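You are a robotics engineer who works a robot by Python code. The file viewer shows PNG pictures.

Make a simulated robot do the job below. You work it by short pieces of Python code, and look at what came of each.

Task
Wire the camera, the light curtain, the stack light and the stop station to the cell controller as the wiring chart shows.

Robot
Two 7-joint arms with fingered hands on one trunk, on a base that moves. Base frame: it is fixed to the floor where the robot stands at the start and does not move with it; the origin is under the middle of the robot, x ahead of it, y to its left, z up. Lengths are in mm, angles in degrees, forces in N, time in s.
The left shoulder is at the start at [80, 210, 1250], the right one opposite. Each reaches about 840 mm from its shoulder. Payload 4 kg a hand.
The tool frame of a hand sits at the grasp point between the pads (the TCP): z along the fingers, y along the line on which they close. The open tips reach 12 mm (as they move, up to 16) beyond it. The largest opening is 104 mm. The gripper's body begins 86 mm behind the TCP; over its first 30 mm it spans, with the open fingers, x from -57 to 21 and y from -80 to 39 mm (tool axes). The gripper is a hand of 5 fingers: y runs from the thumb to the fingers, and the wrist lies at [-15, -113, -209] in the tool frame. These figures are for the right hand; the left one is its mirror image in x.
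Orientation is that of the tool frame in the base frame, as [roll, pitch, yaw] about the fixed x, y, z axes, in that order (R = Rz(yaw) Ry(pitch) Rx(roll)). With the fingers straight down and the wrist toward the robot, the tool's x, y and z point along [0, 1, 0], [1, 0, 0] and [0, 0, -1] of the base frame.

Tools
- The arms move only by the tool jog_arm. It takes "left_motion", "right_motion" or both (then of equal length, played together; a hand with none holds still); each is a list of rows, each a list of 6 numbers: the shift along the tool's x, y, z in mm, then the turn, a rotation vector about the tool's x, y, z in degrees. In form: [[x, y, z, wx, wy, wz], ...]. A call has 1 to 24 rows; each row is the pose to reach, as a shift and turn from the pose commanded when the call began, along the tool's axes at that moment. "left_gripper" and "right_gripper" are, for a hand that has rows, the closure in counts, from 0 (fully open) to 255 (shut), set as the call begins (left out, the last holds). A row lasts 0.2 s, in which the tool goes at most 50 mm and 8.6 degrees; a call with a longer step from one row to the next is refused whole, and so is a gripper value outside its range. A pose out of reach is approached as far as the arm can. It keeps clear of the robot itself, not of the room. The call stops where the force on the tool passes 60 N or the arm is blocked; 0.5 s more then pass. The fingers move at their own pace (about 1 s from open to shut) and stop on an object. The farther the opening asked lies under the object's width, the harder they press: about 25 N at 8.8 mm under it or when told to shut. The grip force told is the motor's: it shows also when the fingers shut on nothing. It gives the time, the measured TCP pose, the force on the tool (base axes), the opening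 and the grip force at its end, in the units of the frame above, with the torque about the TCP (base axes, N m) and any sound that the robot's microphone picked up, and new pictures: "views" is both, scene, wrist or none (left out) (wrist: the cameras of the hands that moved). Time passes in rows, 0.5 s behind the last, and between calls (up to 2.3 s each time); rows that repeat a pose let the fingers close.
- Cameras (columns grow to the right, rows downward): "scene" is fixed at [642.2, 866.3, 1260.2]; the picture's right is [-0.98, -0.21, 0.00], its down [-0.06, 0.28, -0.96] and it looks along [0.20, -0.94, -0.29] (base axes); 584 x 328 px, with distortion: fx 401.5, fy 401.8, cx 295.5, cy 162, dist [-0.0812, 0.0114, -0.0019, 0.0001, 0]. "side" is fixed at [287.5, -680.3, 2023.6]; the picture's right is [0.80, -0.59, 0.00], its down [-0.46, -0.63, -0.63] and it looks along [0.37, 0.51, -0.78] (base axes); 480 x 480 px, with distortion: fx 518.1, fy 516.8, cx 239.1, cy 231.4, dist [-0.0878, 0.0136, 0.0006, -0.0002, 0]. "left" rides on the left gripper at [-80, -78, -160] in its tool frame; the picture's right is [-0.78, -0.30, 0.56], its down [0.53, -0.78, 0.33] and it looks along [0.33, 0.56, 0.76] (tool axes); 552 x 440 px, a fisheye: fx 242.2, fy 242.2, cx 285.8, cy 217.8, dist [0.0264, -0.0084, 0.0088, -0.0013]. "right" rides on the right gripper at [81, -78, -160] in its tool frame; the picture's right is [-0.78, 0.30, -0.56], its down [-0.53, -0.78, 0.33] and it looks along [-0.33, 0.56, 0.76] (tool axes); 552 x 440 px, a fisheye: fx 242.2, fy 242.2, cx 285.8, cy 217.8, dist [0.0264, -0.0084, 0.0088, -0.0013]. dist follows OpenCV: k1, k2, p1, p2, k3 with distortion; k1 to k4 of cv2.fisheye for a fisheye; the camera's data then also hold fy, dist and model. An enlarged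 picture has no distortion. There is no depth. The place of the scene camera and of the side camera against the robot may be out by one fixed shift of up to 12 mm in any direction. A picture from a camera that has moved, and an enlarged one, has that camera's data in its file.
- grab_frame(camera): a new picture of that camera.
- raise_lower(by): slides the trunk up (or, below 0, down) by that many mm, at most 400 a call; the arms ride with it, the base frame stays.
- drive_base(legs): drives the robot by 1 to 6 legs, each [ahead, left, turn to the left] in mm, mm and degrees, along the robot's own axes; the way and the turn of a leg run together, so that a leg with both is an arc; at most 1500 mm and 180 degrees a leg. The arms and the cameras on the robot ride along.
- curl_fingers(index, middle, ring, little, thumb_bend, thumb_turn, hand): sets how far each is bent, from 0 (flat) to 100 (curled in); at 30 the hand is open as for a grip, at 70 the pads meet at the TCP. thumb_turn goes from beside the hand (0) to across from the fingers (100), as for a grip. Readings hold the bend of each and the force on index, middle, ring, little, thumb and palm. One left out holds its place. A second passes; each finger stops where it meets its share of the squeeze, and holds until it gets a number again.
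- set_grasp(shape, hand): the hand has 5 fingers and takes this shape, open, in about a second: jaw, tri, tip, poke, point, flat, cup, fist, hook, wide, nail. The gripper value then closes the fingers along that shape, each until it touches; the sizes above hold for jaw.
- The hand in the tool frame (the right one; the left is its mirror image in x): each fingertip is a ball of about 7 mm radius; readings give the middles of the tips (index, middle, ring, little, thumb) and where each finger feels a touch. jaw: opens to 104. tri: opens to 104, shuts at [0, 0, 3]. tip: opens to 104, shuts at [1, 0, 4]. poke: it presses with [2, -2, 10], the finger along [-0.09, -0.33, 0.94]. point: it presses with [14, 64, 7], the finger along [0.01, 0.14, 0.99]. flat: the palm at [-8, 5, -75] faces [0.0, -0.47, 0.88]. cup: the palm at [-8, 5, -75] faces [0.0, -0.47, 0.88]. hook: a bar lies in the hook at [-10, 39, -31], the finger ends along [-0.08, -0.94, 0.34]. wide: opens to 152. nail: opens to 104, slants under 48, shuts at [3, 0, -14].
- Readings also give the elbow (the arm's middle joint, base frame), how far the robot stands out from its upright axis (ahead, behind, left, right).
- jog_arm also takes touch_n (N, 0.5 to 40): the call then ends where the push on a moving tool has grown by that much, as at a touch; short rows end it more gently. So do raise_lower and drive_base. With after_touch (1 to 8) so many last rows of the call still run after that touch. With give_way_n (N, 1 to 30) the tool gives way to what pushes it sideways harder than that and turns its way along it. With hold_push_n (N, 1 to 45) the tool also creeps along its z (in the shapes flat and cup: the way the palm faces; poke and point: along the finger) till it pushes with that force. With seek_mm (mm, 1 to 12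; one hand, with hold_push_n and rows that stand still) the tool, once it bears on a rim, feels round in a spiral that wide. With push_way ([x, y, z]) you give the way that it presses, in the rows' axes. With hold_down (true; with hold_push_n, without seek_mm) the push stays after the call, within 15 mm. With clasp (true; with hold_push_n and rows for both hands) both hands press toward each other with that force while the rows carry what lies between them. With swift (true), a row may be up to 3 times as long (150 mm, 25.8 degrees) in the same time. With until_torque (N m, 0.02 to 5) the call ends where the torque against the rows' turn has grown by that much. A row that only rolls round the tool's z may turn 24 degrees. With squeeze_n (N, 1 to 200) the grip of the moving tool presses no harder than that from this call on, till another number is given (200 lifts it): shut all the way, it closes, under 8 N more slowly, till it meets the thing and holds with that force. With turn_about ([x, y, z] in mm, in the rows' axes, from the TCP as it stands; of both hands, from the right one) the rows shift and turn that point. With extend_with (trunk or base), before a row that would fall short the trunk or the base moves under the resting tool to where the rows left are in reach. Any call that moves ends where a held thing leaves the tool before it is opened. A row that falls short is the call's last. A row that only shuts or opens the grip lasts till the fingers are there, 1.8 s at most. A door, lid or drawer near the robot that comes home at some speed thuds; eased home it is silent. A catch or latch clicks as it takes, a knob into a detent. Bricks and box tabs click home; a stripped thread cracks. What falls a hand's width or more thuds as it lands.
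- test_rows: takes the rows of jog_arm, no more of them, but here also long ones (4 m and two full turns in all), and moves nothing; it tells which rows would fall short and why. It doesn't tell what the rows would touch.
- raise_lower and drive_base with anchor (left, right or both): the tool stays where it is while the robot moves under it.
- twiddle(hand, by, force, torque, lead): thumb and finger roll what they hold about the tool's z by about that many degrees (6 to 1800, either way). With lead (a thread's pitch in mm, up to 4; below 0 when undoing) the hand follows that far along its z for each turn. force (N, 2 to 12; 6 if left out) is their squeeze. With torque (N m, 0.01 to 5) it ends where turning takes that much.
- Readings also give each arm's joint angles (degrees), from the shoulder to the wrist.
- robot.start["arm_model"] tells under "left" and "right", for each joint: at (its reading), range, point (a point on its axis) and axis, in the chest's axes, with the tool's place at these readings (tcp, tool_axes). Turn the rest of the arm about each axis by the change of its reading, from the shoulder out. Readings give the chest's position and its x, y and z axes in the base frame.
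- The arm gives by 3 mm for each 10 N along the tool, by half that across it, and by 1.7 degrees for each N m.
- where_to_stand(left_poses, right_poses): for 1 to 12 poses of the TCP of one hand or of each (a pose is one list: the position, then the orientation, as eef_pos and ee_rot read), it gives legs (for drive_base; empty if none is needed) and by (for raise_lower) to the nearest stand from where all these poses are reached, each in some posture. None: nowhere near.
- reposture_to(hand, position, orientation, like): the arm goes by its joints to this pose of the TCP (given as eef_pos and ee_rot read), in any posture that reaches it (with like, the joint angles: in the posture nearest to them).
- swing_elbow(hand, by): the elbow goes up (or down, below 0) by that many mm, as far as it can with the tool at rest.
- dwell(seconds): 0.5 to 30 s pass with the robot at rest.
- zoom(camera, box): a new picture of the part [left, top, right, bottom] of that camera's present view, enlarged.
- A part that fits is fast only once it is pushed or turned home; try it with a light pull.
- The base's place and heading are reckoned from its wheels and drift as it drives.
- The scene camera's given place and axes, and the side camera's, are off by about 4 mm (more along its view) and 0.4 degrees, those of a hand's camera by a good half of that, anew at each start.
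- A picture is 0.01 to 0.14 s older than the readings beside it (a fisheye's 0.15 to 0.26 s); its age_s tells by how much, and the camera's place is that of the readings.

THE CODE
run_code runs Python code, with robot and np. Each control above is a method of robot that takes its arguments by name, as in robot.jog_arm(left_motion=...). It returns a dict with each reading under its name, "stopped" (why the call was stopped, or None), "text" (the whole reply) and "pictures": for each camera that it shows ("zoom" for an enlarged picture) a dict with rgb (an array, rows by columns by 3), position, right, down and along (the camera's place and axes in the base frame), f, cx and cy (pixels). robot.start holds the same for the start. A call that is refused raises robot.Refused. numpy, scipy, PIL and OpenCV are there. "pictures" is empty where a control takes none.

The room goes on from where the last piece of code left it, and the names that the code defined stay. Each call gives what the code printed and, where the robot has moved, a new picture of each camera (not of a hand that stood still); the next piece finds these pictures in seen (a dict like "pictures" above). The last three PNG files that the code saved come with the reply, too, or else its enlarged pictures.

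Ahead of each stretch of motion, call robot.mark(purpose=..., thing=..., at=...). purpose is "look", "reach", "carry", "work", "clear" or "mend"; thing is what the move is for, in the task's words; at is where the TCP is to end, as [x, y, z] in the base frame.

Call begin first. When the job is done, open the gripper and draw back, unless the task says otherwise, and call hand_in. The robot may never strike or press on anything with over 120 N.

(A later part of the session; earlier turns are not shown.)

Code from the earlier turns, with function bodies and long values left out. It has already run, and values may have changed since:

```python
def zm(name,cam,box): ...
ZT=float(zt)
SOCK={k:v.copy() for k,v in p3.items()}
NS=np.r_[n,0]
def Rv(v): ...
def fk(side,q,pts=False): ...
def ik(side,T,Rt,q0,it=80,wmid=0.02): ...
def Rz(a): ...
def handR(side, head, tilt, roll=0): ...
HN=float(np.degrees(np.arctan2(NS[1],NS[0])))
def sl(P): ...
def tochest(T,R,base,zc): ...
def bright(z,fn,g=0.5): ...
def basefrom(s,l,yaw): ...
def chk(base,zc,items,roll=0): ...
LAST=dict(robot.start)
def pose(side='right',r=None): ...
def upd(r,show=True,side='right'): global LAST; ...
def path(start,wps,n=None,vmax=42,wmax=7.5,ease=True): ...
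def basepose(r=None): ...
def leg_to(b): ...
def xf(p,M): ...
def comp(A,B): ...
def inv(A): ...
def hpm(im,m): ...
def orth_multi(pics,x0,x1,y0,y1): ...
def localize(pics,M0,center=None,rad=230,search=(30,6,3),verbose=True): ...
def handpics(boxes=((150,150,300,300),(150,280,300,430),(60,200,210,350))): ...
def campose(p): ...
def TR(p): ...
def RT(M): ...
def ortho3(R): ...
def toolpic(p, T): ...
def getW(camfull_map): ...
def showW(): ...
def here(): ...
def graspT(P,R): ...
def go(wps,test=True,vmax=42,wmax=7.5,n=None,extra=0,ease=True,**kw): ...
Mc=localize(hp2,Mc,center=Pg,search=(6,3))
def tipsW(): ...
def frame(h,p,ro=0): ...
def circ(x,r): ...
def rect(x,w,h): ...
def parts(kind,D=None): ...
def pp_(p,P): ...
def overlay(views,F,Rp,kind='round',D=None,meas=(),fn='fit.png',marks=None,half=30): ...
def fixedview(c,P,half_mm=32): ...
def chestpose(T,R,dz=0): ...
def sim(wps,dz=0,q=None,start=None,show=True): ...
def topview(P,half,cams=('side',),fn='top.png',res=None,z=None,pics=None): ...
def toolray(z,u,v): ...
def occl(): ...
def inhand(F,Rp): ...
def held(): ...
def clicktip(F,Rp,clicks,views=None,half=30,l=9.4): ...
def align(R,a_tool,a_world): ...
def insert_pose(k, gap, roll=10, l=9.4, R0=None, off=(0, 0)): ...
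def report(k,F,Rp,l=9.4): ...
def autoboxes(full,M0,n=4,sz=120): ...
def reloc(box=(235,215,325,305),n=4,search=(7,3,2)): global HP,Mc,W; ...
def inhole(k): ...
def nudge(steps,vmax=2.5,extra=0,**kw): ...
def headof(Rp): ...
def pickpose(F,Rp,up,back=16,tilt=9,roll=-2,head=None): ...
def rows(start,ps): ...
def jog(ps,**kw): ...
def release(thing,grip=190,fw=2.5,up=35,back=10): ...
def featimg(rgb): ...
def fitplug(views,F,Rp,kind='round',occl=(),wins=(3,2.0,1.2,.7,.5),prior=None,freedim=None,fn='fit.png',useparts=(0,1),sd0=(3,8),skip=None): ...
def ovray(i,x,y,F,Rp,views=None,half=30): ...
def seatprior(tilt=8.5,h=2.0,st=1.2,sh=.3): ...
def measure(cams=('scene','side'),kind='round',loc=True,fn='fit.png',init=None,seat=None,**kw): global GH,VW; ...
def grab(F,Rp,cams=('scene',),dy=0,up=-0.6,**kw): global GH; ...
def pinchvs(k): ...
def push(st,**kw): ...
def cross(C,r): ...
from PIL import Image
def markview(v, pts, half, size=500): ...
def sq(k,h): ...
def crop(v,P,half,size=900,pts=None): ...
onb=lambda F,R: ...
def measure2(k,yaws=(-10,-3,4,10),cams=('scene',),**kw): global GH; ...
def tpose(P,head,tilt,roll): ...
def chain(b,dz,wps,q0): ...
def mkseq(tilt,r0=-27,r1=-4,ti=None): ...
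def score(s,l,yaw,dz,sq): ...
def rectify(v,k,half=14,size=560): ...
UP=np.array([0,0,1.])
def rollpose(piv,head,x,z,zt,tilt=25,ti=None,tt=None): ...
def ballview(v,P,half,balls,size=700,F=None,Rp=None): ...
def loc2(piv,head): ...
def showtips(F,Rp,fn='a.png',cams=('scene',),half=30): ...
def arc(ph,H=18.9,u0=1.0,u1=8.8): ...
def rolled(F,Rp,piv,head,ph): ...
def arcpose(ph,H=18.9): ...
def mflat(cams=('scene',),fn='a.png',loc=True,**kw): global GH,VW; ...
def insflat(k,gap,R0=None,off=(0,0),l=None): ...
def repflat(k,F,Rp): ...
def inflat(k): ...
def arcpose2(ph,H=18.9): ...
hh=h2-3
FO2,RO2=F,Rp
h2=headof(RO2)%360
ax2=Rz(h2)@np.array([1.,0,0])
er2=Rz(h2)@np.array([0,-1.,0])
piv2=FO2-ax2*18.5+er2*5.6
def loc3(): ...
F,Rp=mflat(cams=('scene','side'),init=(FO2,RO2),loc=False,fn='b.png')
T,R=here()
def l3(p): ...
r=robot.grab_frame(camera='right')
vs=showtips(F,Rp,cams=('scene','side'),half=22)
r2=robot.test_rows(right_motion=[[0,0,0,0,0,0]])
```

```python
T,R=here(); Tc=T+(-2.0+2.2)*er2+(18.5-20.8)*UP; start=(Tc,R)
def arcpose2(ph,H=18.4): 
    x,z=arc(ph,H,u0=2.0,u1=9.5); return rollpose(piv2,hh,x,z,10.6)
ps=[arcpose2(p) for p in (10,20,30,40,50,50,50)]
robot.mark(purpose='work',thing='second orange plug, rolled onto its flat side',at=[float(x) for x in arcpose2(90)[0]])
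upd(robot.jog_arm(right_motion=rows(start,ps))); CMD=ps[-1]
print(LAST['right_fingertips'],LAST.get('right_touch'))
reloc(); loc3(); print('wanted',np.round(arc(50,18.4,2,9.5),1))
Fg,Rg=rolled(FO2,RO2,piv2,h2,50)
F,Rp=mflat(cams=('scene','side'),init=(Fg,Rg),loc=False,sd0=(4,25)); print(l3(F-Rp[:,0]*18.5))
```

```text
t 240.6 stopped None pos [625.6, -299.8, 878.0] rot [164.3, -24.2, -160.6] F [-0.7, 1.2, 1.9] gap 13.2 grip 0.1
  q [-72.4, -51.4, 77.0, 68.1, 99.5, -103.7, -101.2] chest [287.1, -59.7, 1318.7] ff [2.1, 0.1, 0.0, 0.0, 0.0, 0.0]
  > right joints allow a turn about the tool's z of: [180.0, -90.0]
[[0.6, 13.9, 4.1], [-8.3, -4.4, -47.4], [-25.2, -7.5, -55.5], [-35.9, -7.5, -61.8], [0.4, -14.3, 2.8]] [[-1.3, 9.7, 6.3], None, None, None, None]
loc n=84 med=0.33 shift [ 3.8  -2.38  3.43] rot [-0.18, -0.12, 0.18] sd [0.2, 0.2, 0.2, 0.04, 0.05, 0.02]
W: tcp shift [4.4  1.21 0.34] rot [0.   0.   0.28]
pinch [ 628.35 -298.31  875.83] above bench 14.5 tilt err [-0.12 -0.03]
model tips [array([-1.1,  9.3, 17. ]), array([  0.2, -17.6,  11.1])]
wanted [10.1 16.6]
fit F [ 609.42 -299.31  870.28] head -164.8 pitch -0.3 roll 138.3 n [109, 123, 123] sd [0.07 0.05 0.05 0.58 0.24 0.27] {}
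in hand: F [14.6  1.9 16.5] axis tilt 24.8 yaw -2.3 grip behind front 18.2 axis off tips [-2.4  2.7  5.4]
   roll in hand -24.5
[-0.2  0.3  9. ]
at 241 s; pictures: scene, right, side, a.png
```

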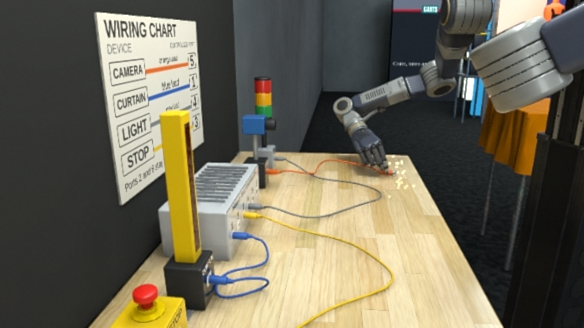

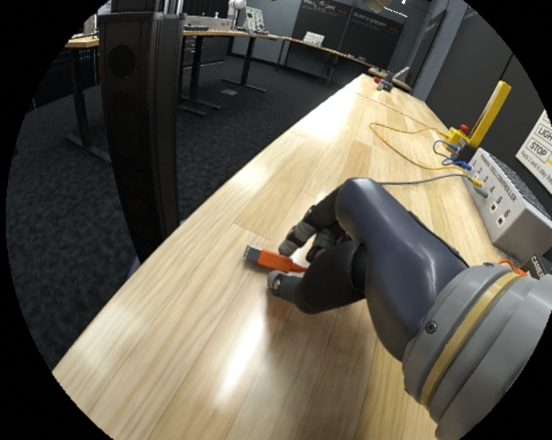

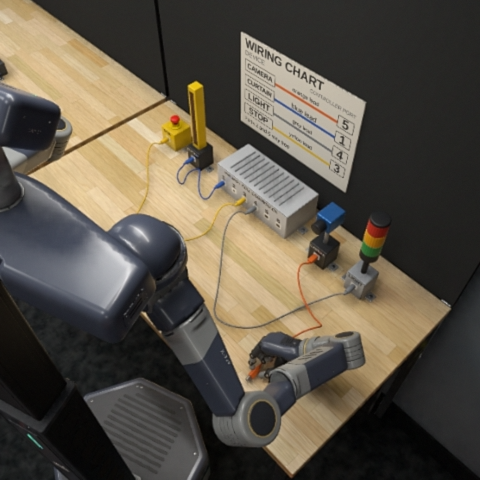

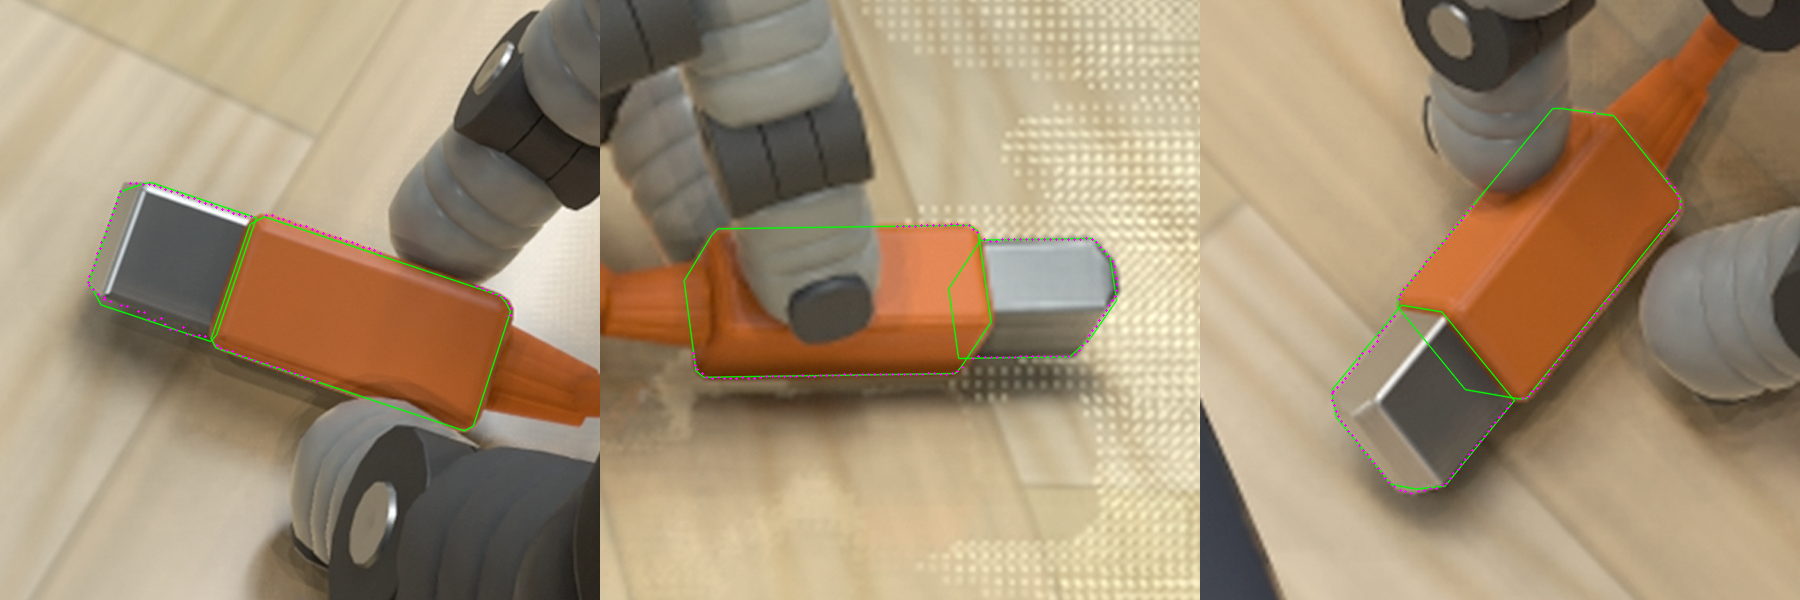

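```python
def ap3(ph,H,zt): 
    x,z=arc(ph,H,u0=2.0,u1=9.0); return rollpose(piv2,hh,x,z,zt)
ps=[ap3(60,18.3,10.4),ap3(70,18.3,10.1),ap3(80,18.4,9.8),ap3(90,18.6,9.4),ap3(90,18.6,9.4),ap3(90,18.6,9.4)]
upd(robot.jog_arm(right_motion=rows(CMD,ps))); CMD=ps[-1]
print(LAST['right_fingertips'],LAST.get('right_touch'))
reloc(); loc3()
Fg,Rg=rolled(FO2,RO2,piv2,h2,86); Fg=Fg-er2*1.0+UP*0.3
F,Rp=mflat(cams=('scene','side'),init=(Fg,Rg),loc=False,sd0=(4,25)); print(l3(F-Rp[:,0]*18.5))
```

```text
t 242.4 stopped None pos [622.7, -291.4, 873.0] rot [179.3, -24.9, -166.8] F [-0.1, -0.1, 1.6] gap 13.1 grip 0.0
  q [-69.6, -52.6, 72.9, 81.1, 90.3, -96.0, -88.2] chest [287.0, -60.0, 1318.7] ff [0.4, 0.1, 0.0, 0.0, 1.4, 0.0]
  > right joints allow a turn about the tool's z of: [180.0, -110.0]
[[0.0, 13.0, 3.8], [-8.3, -4.4, -47.4], [-25.2, -7.5, -55.5], [-35.9, -7.5, -61.8], [0.9, -14.6, 2.6]] [None, None, None, None, [-4.0, -14.9, 10.5]]
loc n=114 med=0.25 shift [ 2.56 -1.76  4.09] rot [0.01, -0.32, 0.18] sd [0.11, 0.15, 0.14, 0.03, 0.03, 0.01]
W: tcp shift [5.2  1.13 0.95] rot [0.   0.   0.25]
pinch [ 626.4  -290.59  871.36] above bench 10.0 tilt err [ 0.04 -0.21]
model tips [array([-1.3, 17.5,  9.4]), array([ -0. , -10.1,  10. ])]
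fit F [ 608.49 -295.76  867.52] head -165.5 pitch -0.7 roll 177.0 n [113, 102, 115] sd [0.07 0.05 0.05 0.59 0.34 0.27] {}
in hand: F [15.6 -1.  14.3] axis tilt 25.6 yaw -1.5 grip behind front 18.4 axis off tips [-1.5  0.2  3.2]
   roll in hand -1.6
[-0.3  3.8  6.4]
at 242 s; pictures: scene, right, side, a.png
```

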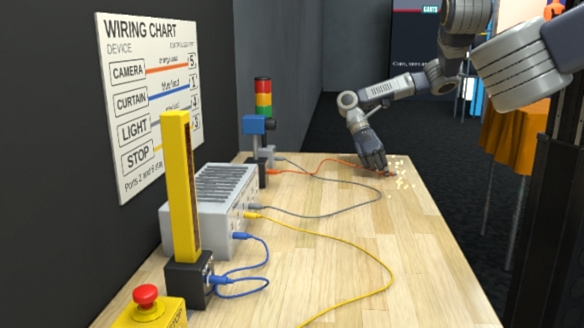

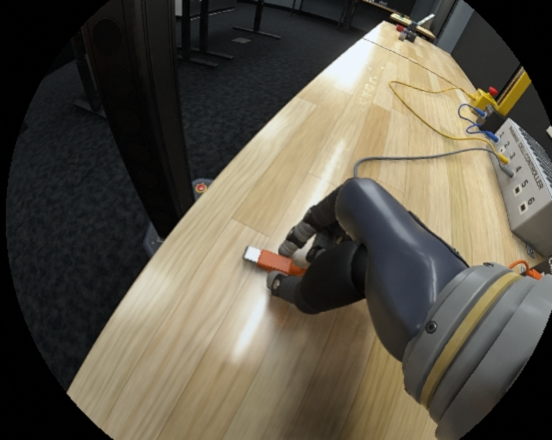

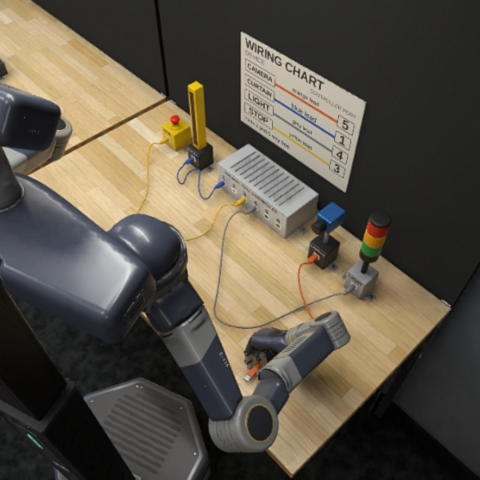

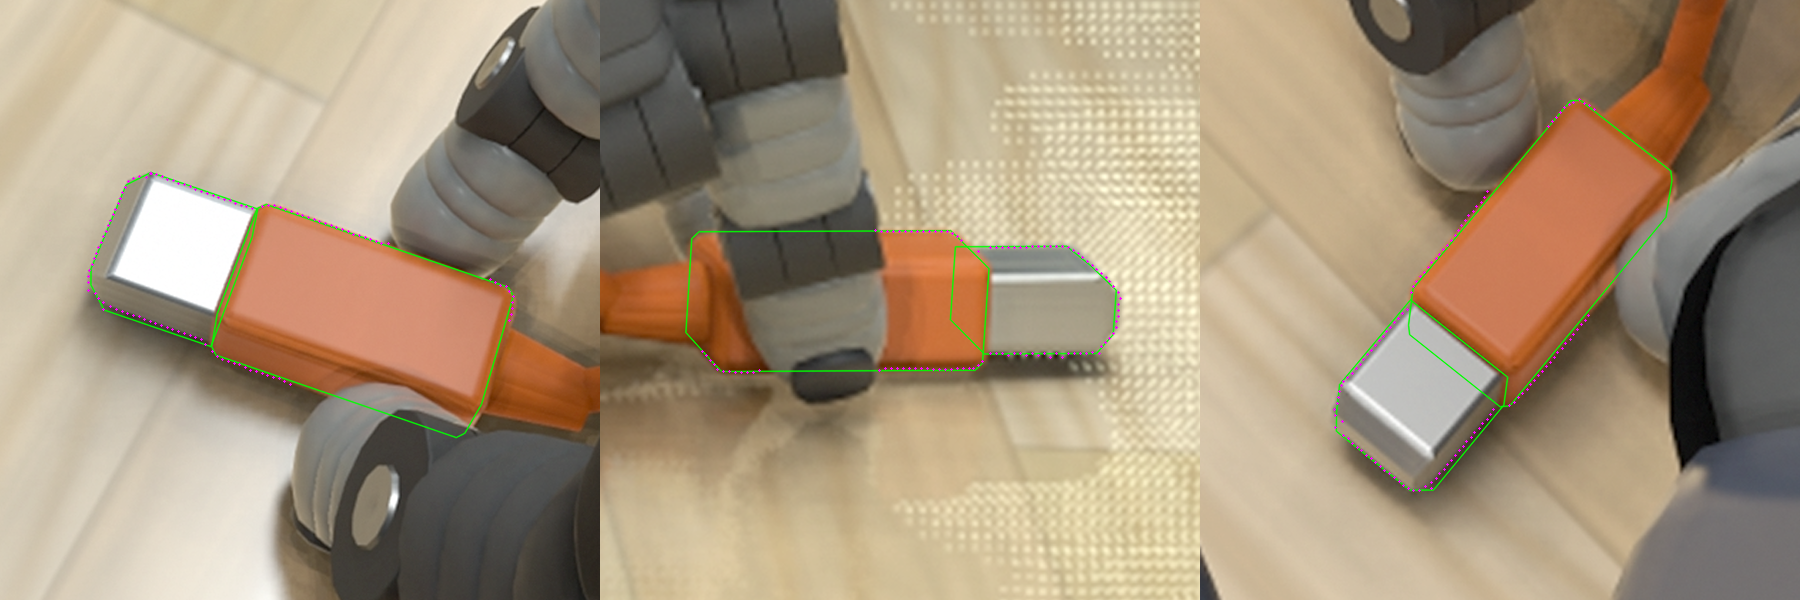

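```python
T,R=here(); robot.mark(purpose='reach',thing='orange lead, second plug',at=[float(x) for x in T])
jog([(T-UP*0.7,R)]*3,right_gripper=255,squeeze_n=10)
print(LAST['right_fingertips'],LAST.get('right_touch'))
F,Rp=mflat(cams=('scene','side'))
Ti,Ri=insflat('p5',25)
T,R=here()
wps=[(T+UP*14,R),tpose([650,-270,925],165,25,0),tpose([700,-170,935],110,25,0),tpose([770,-30,925],50,25,0),(Ti-NS*35+UP*3,Ri),(Ti,Ri)]
o=sim(wps+[(Ti+NS*50,Ri)]); ps=path((T,R),wps+[(Ti+NS*50,Ri)],vmax=40); print(len(ps)); print(robot.test_rows(right_motion=rows((T,R),ps[1::2]+ps[-1:]))['text'])
```

```text
t 243.5 stopped None pos [622.9, -291.6, 872.7] rot [179.3, -25.0, -166.9] F [-0.5, -0.6, 2.5] gap 7.9 grip 6.9
  q [-69.7, -52.6, 72.9, 81.0, 90.3, -96.0, -88.3] chest [287.1, -60.0, 1318.8] ff [6.9, 0.0, 0.1, 0.0, 9.5, 0.0]
  > right joints allow a turn about the tool's z of: [180.0, -110.0]
[[1.6, 11.6, 3.7], [-8.0, -2.5, -52.7], [-25.2, -6.6, -59.2], [-35.4, -6.8, -66.2], [0.8, -12.2, 2.8]] [[1.3, 7.0, 3.7], None, None, None, [-0.6, -8.8, 5.0]]
loc n=104 med=0.15 shift [ 3.36 -1.5   3.98] rot [-0.08, -0.08, 0.21] sd [0.09, 0.12, 0.1, 0.02, 0.02, 0.01]
W: tcp shift [5.13 1.02 0.78] rot [0.   0.   0.37]
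pinch [ 626.52 -290.9   870.89] above bench 9.6 tilt err [-0.02 -0.04]
fit F [ 608.44 -296.92  867.6 ] head -163.7 pitch -0.2 roll 179.4 n [108, 106, 107] sd [0.07 0.05 0.05 0.6  0.34 0.28] {}
in hand: F [16.1 -1.8 14. ] axis tilt 25.1 yaw -3.4 grip behind front 18.1 axis off tips [-1.5 -0.5  3. ]
   roll in hand 1.4
28 end [-33  54  54  36 -86 -82 136   0   0] min [ -68  -52  -25   36  -86 -101  -85] max [  4  54  82 123  92 -54 136   0   0]
28
every row is in reach
right fingertips at the last pose, as now bent (base frame): [[920.0, 32.0, 903.0], [886.0, 46.0, 950.0], [868.0, 49.0, 949.0], [855.0, 48.0, 950.0], [918.0, 57.0, 903.0]]
at 243 s; pictures: scene, right, side, a.png
```

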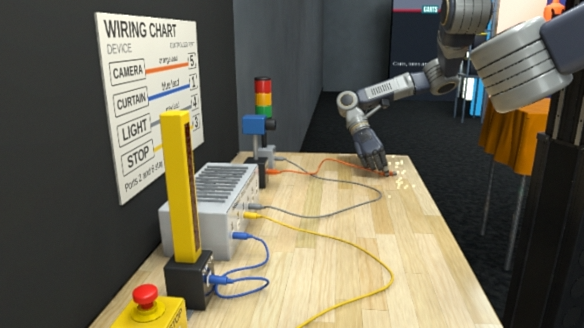

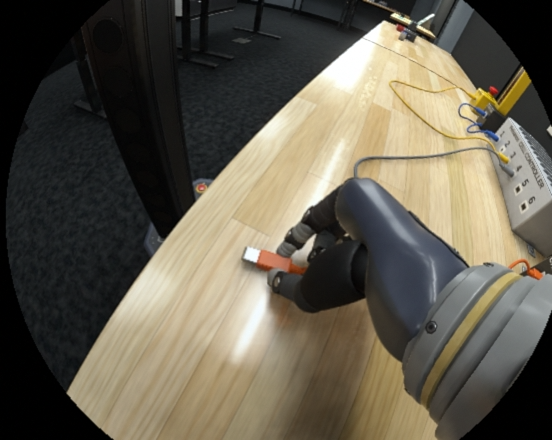

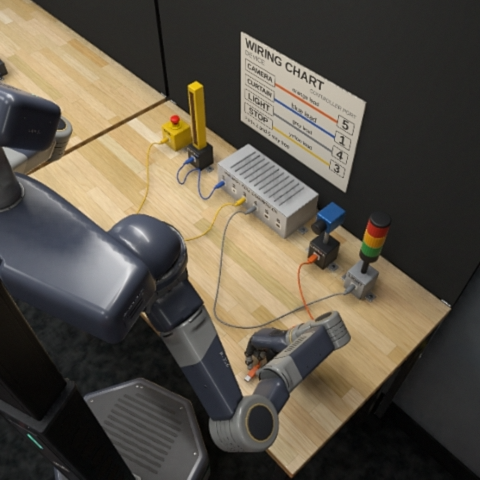

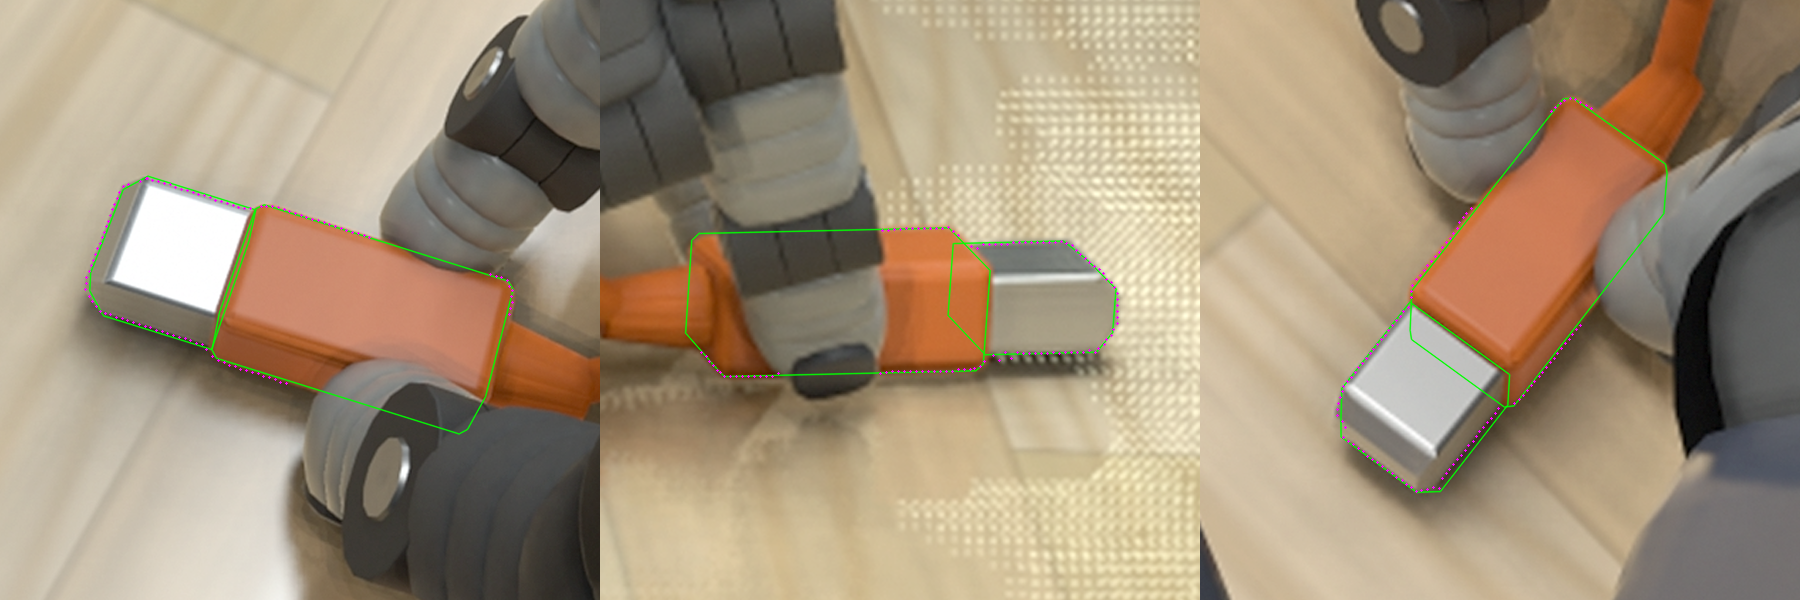

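```python
robot.mark(purpose='carry',thing='orange lead, second plug to port 5',at=[float(x) for x in Ti])
T,R=here()
ps=[(T+UP*z,R) for z in (1.5,6,14)]
ps+=path(ps[-1],[tpose([650,-270,915],165,25,0),tpose([705,-160,925],105,25,0)],vmax=28,wmax=7.2); ps+=[ps[-1]]
print(len(ps)); jog(ps)
print(LAST['right_fingertips'],LAST.get('right_touch'))
F,Rp=mflat(cams=('scene',))
```

```text
17
t 247.7 stopped None pos [700.4, -162.2, 926.5] rot [180.0, -24.9, 104.7] F [0.1, -0.3, -0.4] gap 7.0 grip 4.5
  q [-24.4, -38.4, 48.5, 117.4, 55.5, -54.5, -4.8] chest [286.7, -59.5, 1318.9] ff [4.7, 0.0, 0.1, 0.0, 4.6, 0.0]
  > right joints allow a turn about the tool's z of: [90.0, -200.0]
[[1.6, 11.6, 3.7], [-8.3, -2.4, -55.7], [-24.3, -4.6, -64.1], [-37.2, -5.4, -68.3], [-0.1, -13.6, 3.3]] [[0.0, 7.3, 4.1], None, None, None, [0.0, -6.8, 3.1]]
loc n=192 med=0.19 shift [4.93 3.62 4.74] rot [-0.06, 0.09, 0.24] sd [0.07, 0.14, 0.06, 0.02, 0.01, 0.01]
W: tcp shift [6.54 2.06 0.04] rot [0.  0.  0.3]
pinch [ 706.54 -158.66  923.95] above bench 62.6 tilt err [ 0.08 -0.02]
fit F [ 700.33 -140.82  919.6 ] head 107.4 pitch -1.3 roll -179.8 n [108, 64] sd [0.07 0.15 0.1  0.59 1.29 0.32] {}
in hand: F [15.6 -1.4 14.9] axis tilt 26.2 yaw -2.6 grip behind front 18.3 axis off tips [-1.6  0.4  3.3]
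   roll in hand 1.1
at 248 s; pictures: scene, right, side, a.png
```

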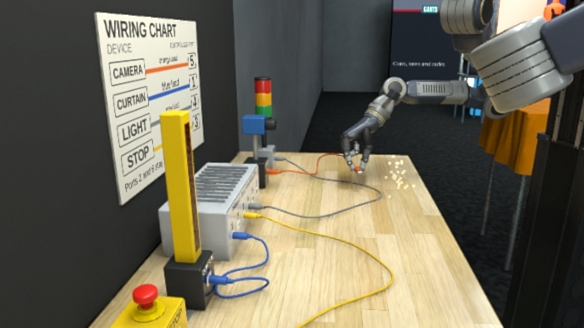

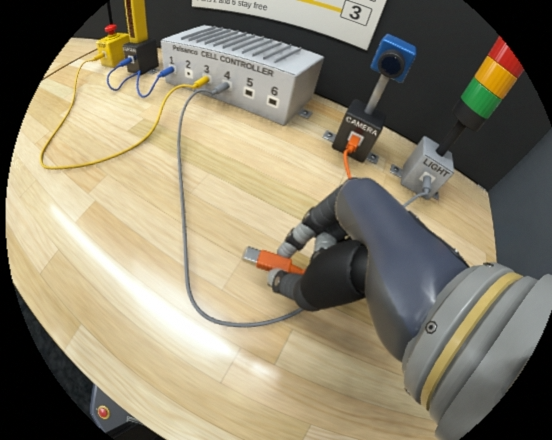

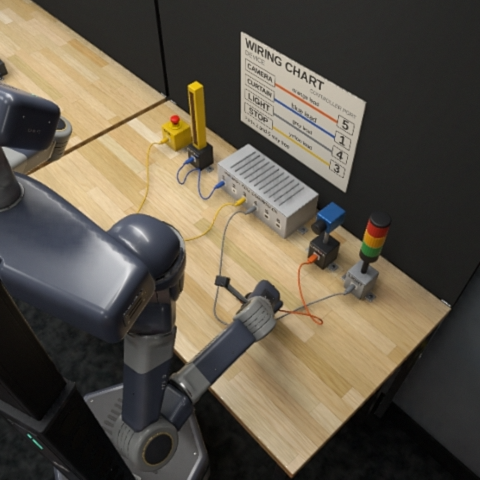

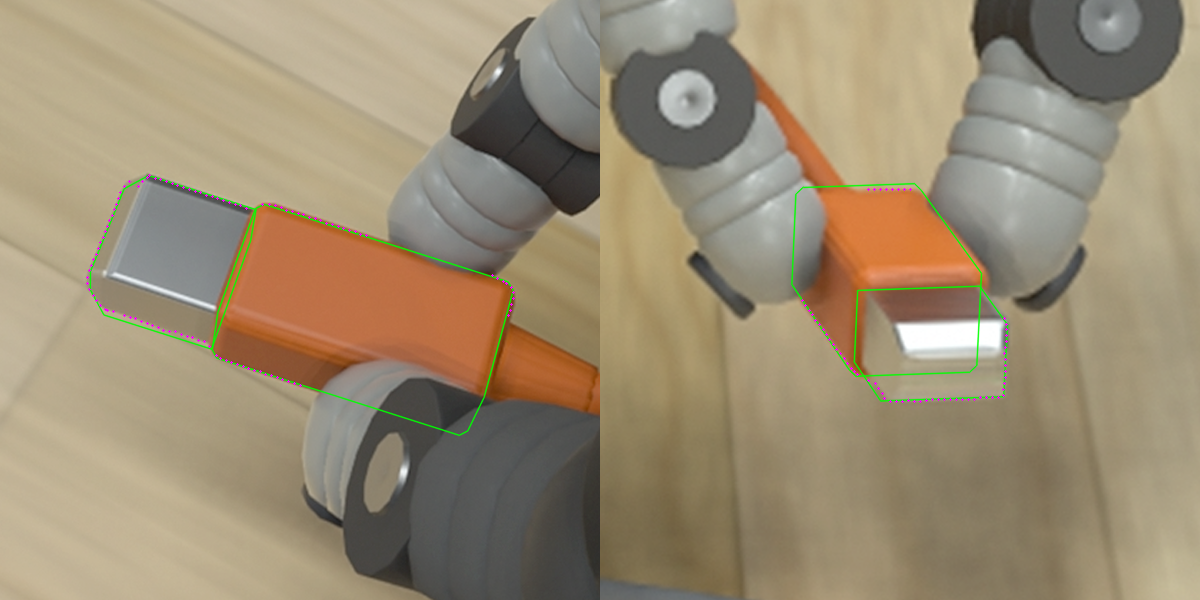

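```python
Ti,Ri=insflat('p5',25)
go([tpose([765,-25,920],50,26,0),(Ti-NS*35+UP*3,Ri),(Ti,Ri)],vmax=28,wmax=7.2,extra=2)
print(LAST['right_fingertips'],LAST.get('right_touch'))
F,Rp=mflat(cams=('scene',)); repflat('p5',F,Rp)
im0=rectify(xf(zm('b','right',(195,225,240,270)),Mc),'p5'); Image.fromarray(im0).save('b.png')
```

```text
t 252.1 stopped None pos [865.4, 36.7, 908.5] rot [179.5, -26.0, 3.9] F [0.0, -0.4, 0.4] gap 8.9 grip 4.1
  q [-11.9, 36.8, -19.6, 55.2, -30.8, -105.4, 144.8] chest [288.3, -58.1, 1319.6] ff [5.3, 0.0, 0.0, 0.0, 5.1, 0.0]
  > right joints allow a turn about the tool's z of: [40.0, -350.0]
  rows 18 err [ 0.6 -1.6  0.6] [-0.3  0.2  0.1]
[[1.4, 11.2, 3.4], [-9.0, -1.3, -56.2], [-24.3, -4.6, -64.1], [-36.4, -6.7, -68.6], [1.1, -12.9, 2.4]] [[0.6, 6.5, 4.2], None, None, None, [0.3, -7.4, 2.8]]
loc n=46 med=0.15 shift [5.71 2.19 3.31] rot [0.08, 0.14, 0.22] sd [0.48, 0.44, 0.26, 0.08, 0.12, 0.02]
W: tcp shift [ 3.54  0.82 -0.15] rot [0.   0.   0.29]
pinch [870.52  37.61 905.78] above bench 44.5 tilt err [0.09 0.  ]
fit F [889.64  40.81 902.32] head 6.0 pitch 2.0 roll -178.9 n [109, 105] sd [0.07 0.09 0.08 0.81 0.44 0.54] {}
in hand: F [16.1 -1.9 14.6] axis tilt 24.0 yaw -2.2 grip behind front 18.4 axis off tips [-1.9 -0.4  4.2]
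   roll in hand 2.3
tip vs p5: depth -26.39  left -3.03  up 1.35 | yaw -0.2 pitch 2.0
   roll vs socket 1.1
tips vs p5: index s,l,z [-58.3 -15.3   4.6] thumb [-58.1   8.8   5.1] mid [-58.2  -3.3   4.9]
at 252 s; pictures: scene, right, side, a.png, b.png
```

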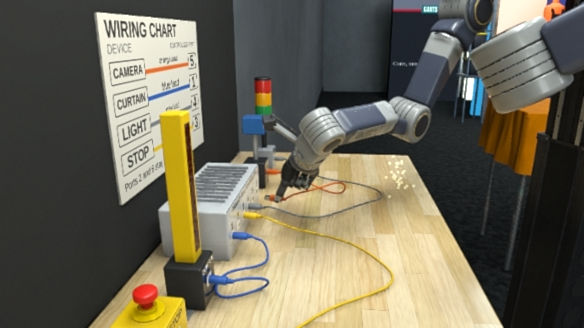

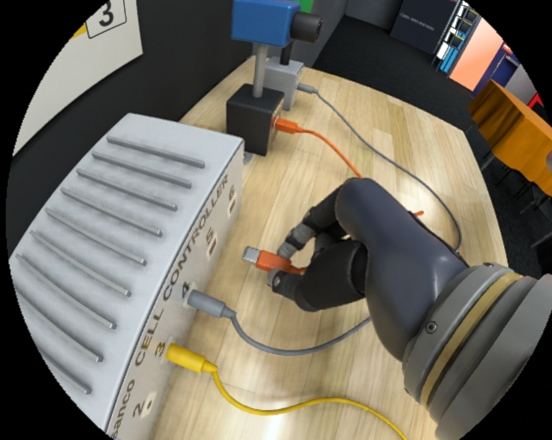

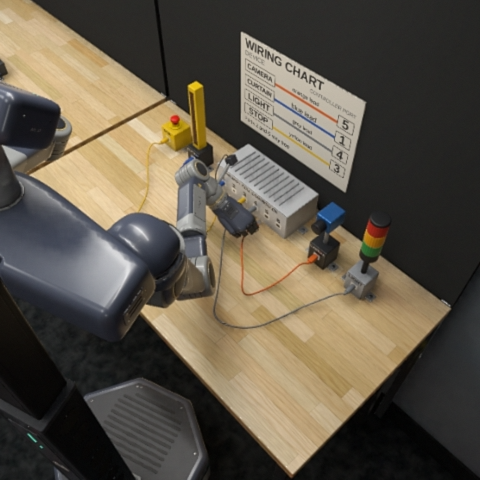

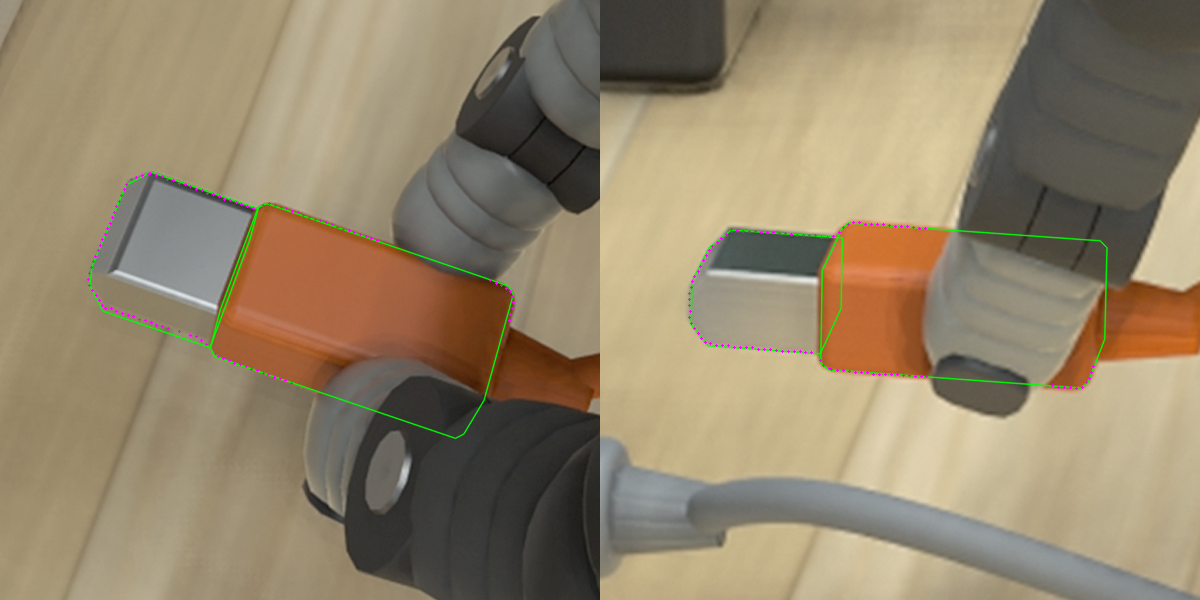

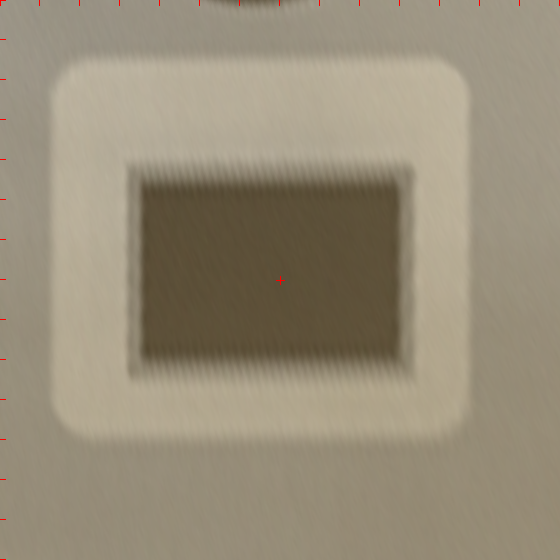

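```python
Ti,Ri=insflat('p5',3,off=(0.3,0))
print(robot.test_rows(right_motion=rows(here(),[(Ti,Ri),(Ti+NS*14,Ri),(Ti+NS*28,Ri)]))['text'][:120])
go([(Ti-NS*10,Ri),(Ti,Ri)],vmax=7,wmax=3,extra=2)
F,Rp=mflat(cams=('scene',)); repflat('p5',F,Rp)
v=xf(zm('b','right',(215,225,275,285)),Mc)
Image.fromarray(np.hstack([rectify(v,'p5'),ballview(v,SOCK['p5'],20,[],size=560,F=F,Rp=Rp)])).save('b.png')
```

```text
every row is in reach
right fingertips at the last pose, as now bent (base frame): [[919.0, 35.0, 905.0], [885.0, 47.0, 
t 253.4 stopped None pos [888.4, 43.2, 907.7] rot [178.7, -24.3, 4.1] F [-0.2, 0.0, 0.4] gap 8.9 grip 4.2
  q [-12.2, 42.6, -18.5, 46.0, -29.4, -102.7, 143.9] chest [288.4, -58.1, 1319.6] ff [5.3, 0.0, 0.0, 0.1, 5.3, 0.1]
  > right joints allow a turn about the tool's z of: [40.0, -330.0]
  rows 6 err [-0.1  0.7 -0.6] [ 0.4 -0.2 -0.3]
loc n=39 med=0.15 shift [5.85 1.24 4.29] rot [0.16, 0.16, 0.21] sd [0.59, 0.49, 0.42, 0.1, 0.15, 0.03]
W: tcp shift [4.   0.21 0.18] rot [0.  0.  0.3]
pinch [893.91  43.45 905.27] above bench 43.9 tilt err [0.03 0.07]
fit F [913.02  46.47 901.07] head 6.0 pitch 0.6 roll 179.8 n [111, 103] sd [0.07 0.09 0.08 0.82 0.41 0.49] {}
in hand: F [16.2 -1.8 14.7] axis tilt 23.6 yaw -2.3 grip behind front 18.4 axis off tips [-2.  -0.3  4.4]
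   roll in hand 1.8
tip vs p5: depth -2.53  left 0.05  up -0.21 | yaw -0.2 pitch 0.6
   roll vs socket -0.2
tips vs p5: index s,l,z [-34.4 -12.1   4.2] thumb [-34.1  12.1   4.4] mid [-34.3  -0.    4.3]
at 253 s; pictures: scene, right, side, a.png, b.png
```

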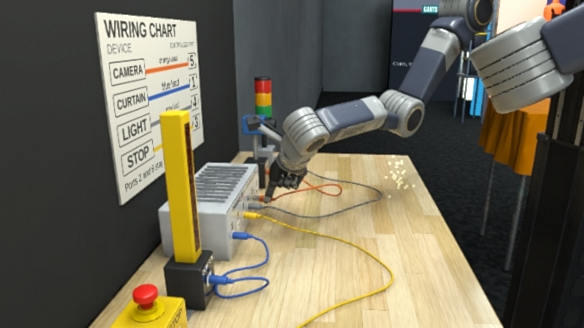

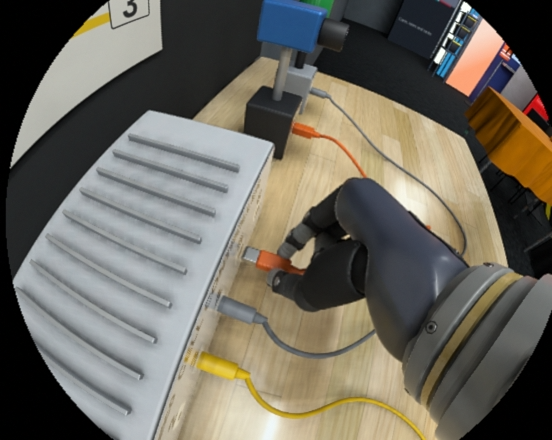

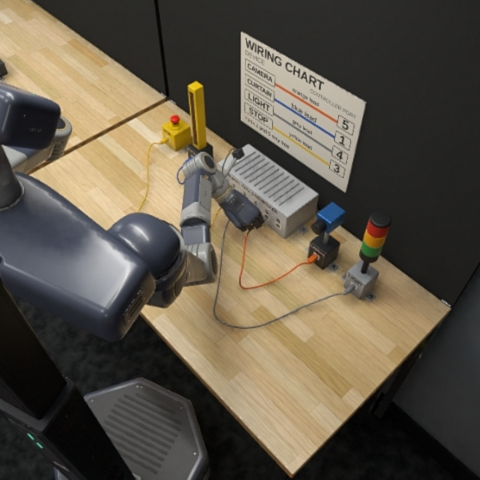

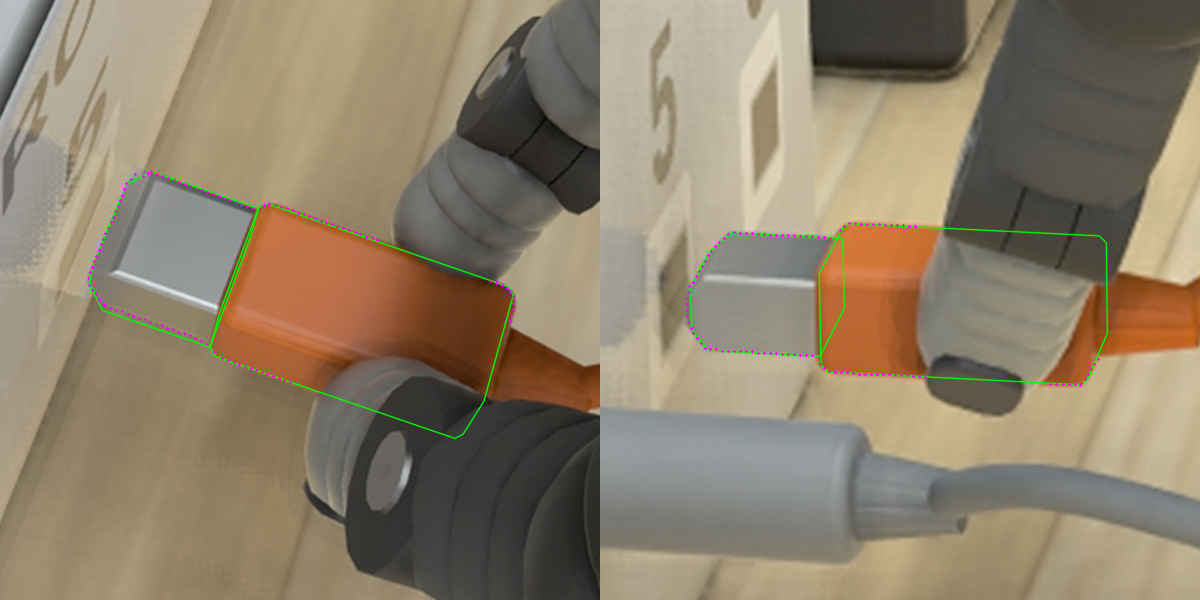

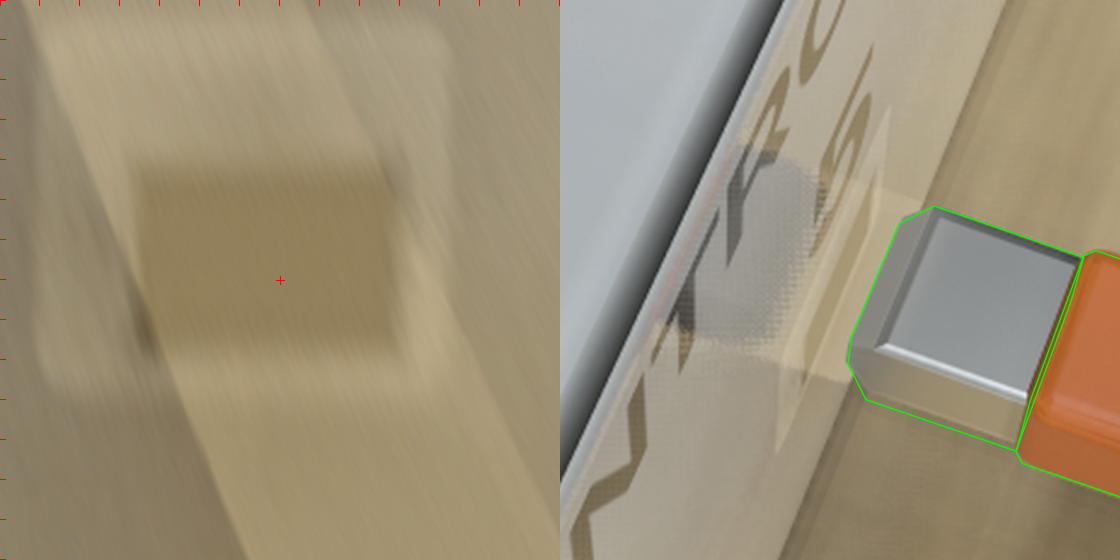

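```python
T,R=here(); robot.mark(purpose='work',thing='orange plug into port 5',at=[float(x) for x in T+NS*15.8])
push([(s,0.25,0.1) for s in (1.5,3.2,5,6.8,8.5,10.2)],touch_n=3.5)
F,Rp=mflat(cams=('scene',),useparts=(0,)); repflat('p5',F,Rp)
```

```text
t 255.3 stopped stopped in row 6 (right hand): the force on the tool changed by as much as was asked; the commanded pose now lies on the row's line, as far along as the tool got pos [896.3, 43.1, 907.6] rot [178.7, -24.3, 4.1] F [-0.7, -0.9, 0.0] gap 5.8 grip 7.3
  q [-12.0, 43.7, -18.3, 44.1, -29.3, -101.6, 143.8] chest [288.3, -58.1, 1319.6] ff [8.0, 0.1, 0.1, 0.1, 7.9, 0.0]
  > right joints allow a turn about the tool's z of: [40.0, -320.0]
  > stopped in row 6 (right hand): the force on the tool changed by as much as was asked; the commanded pose now lies on the row's line, as far along as the tool got
  moved s,l,z 7.8 -0.9 -0.1 | force s,l,z -0.8 -0.8 0.0 tips [1.4, 11.2, 3.4] [0.0, -12.0, 2.8]
loc n=30 med=0.11 shift [6.22 1.57 3.08] rot [0.12, 0.1, 0.24] sd [0.6, 0.53, 0.46, 0.1, 0.16, 0.03]
W: tcp shift [ 3.61  1.07 -0.05] rot [0.   0.   0.32]
pinch [901.42  44.22 904.94] above bench 43.6 tilt err [0.04 0.04]
fit F [919.78  47.2  900.6 ] head 6.2 pitch 1.0 roll 180.0 n [46, 45] sd [0.12 0.14 0.14 1.19 0.74 0.75] {}
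in hand: F [15.4 -1.8 14.5] axis tilt 23.2 yaw -2.5 grip behind front 18.1 axis off tips [-1.9 -0.7  4.3]
   roll in hand 2.0
tip vs p5: depth 4.27  left 0.11  up -0.59 | yaw -0.0 pitch 1.0
   roll vs socket -0.0
tips vs p5: index s,l,z [-26.9 -12.1   3.8] thumb [-27.5  11.1   3.3] mid [-27.2  -0.5   3.6]
at 255 s; pictures: scene, right, side, a.png
```

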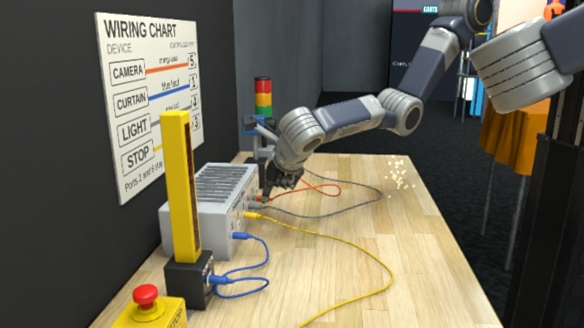

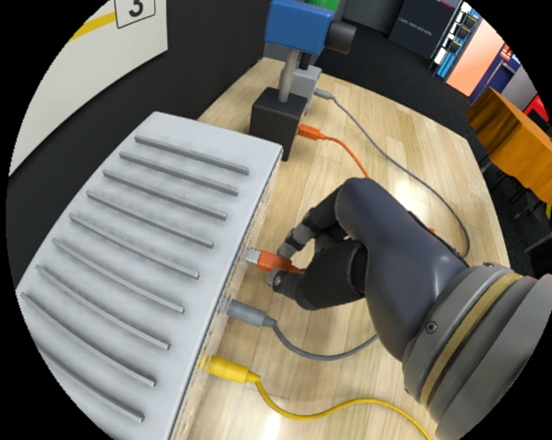

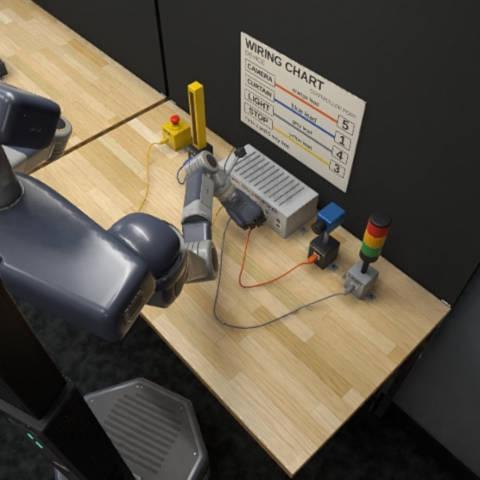

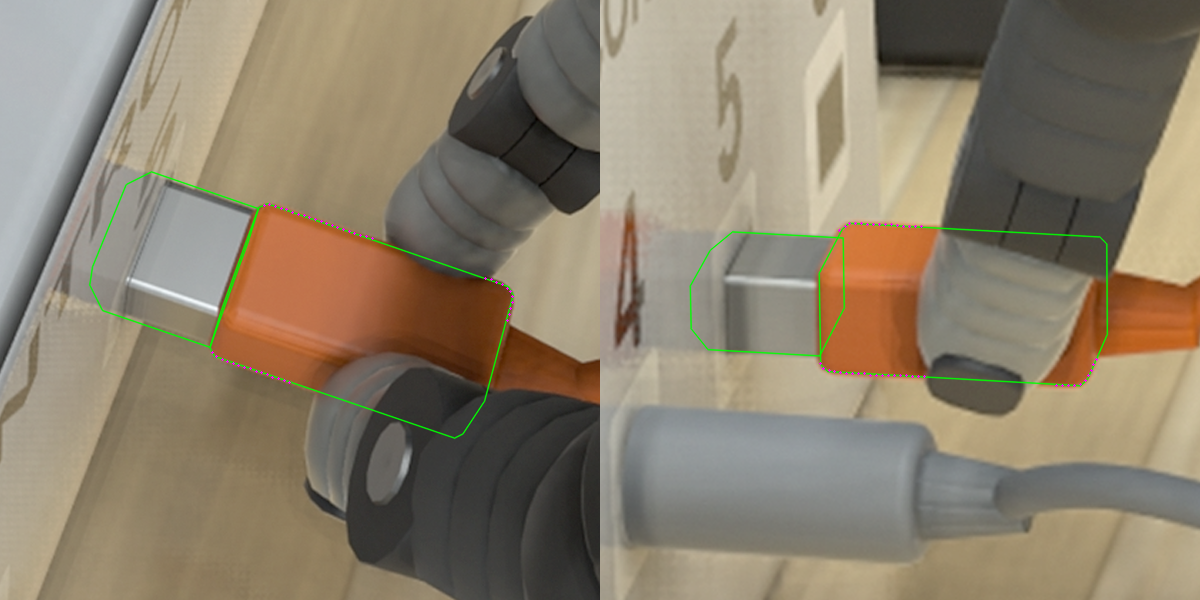

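```python
push([(0.4,0,0),(0.8,0,0),(1.3,0,0),(2,0,0),(3,0,0)]+[(s,-0.02*s,-0.02*s) for s in (4.5,6.5,8.5,10.5,12.5,14.5,16.5,18)],right_gripper=255,squeeze_n=23,touch_n=21)
print(LAST.get('right_touch'))
F,Rp=mflat(cams=('scene',),useparts=(0,),init=(SOCK['p5']-NS*1,frame(HN,0,180)),prior=inflat('p5')); repflat('p5',F,Rp)
```

```text
t 258.3 stopped None pos [907.0, 43.2, 908.1] rot [178.5, -23.9, 3.9] F [-15.7, -2.9, 1.2] gap 6.7 grip 23.3
  q [-12.0, 47.1, -17.7, 38.3, -28.7, -99.4, 143.9] chest [284.7, -58.1, 1319.7] ff [23.0, 0.1, 0.0, 0.0, 22.5, 0.0]
  > right joints allow a turn about the tool's z of: [40.0, -310.0]
  > heard: snap
  moved s,l,z 10.7 -1.0 0.5 | force s,l,z -15.9 -1.3 1.2 tips [1.4, 11.2, 3.4] [-1.5, -11.2, 2.1]
[[0.7, 6.6, 4.4], None, None, None, [-2.7, -5.7, 3.2]]
loc n=21 med=0.11 shift [5.9  0.91 2.9 ] rot [0.1, 0.08, 0.4] sd [0.84, 0.85, 0.71, 0.12, 0.2, 0.05]
W: tcp shift [4.43 1.25 0.17] rot [0.   0.   0.39]
pinch [912.92  44.49 905.65] above bench 44.3 tilt err [0.01 0.22]
fit F [928.5   47.63 901.15] head 10.1 pitch -0.1 roll -180.0 n [41, 42] sd [0.12 0.12 0.12 1.04 0.57 0.62] {}
in hand: F [12.9 -2.2 13.5] axis tilt 23.7 yaw -7.0 grip behind front 16.3 axis off tips [-1.9 -0.4  4.2]
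   roll in hand 3.9
tip vs p5: depth 12.96  left 0.49  up -0.29 | yaw 3.9 pitch -0.1
   roll vs socket 0.0
tips vs p5: index s,l,z [-15.5 -13.1   4.6] thumb [-17.7   9.4   4.1] mid [-16.6  -1.8   4.3]
at 258 s; pictures: scene, right, side, a.png
```

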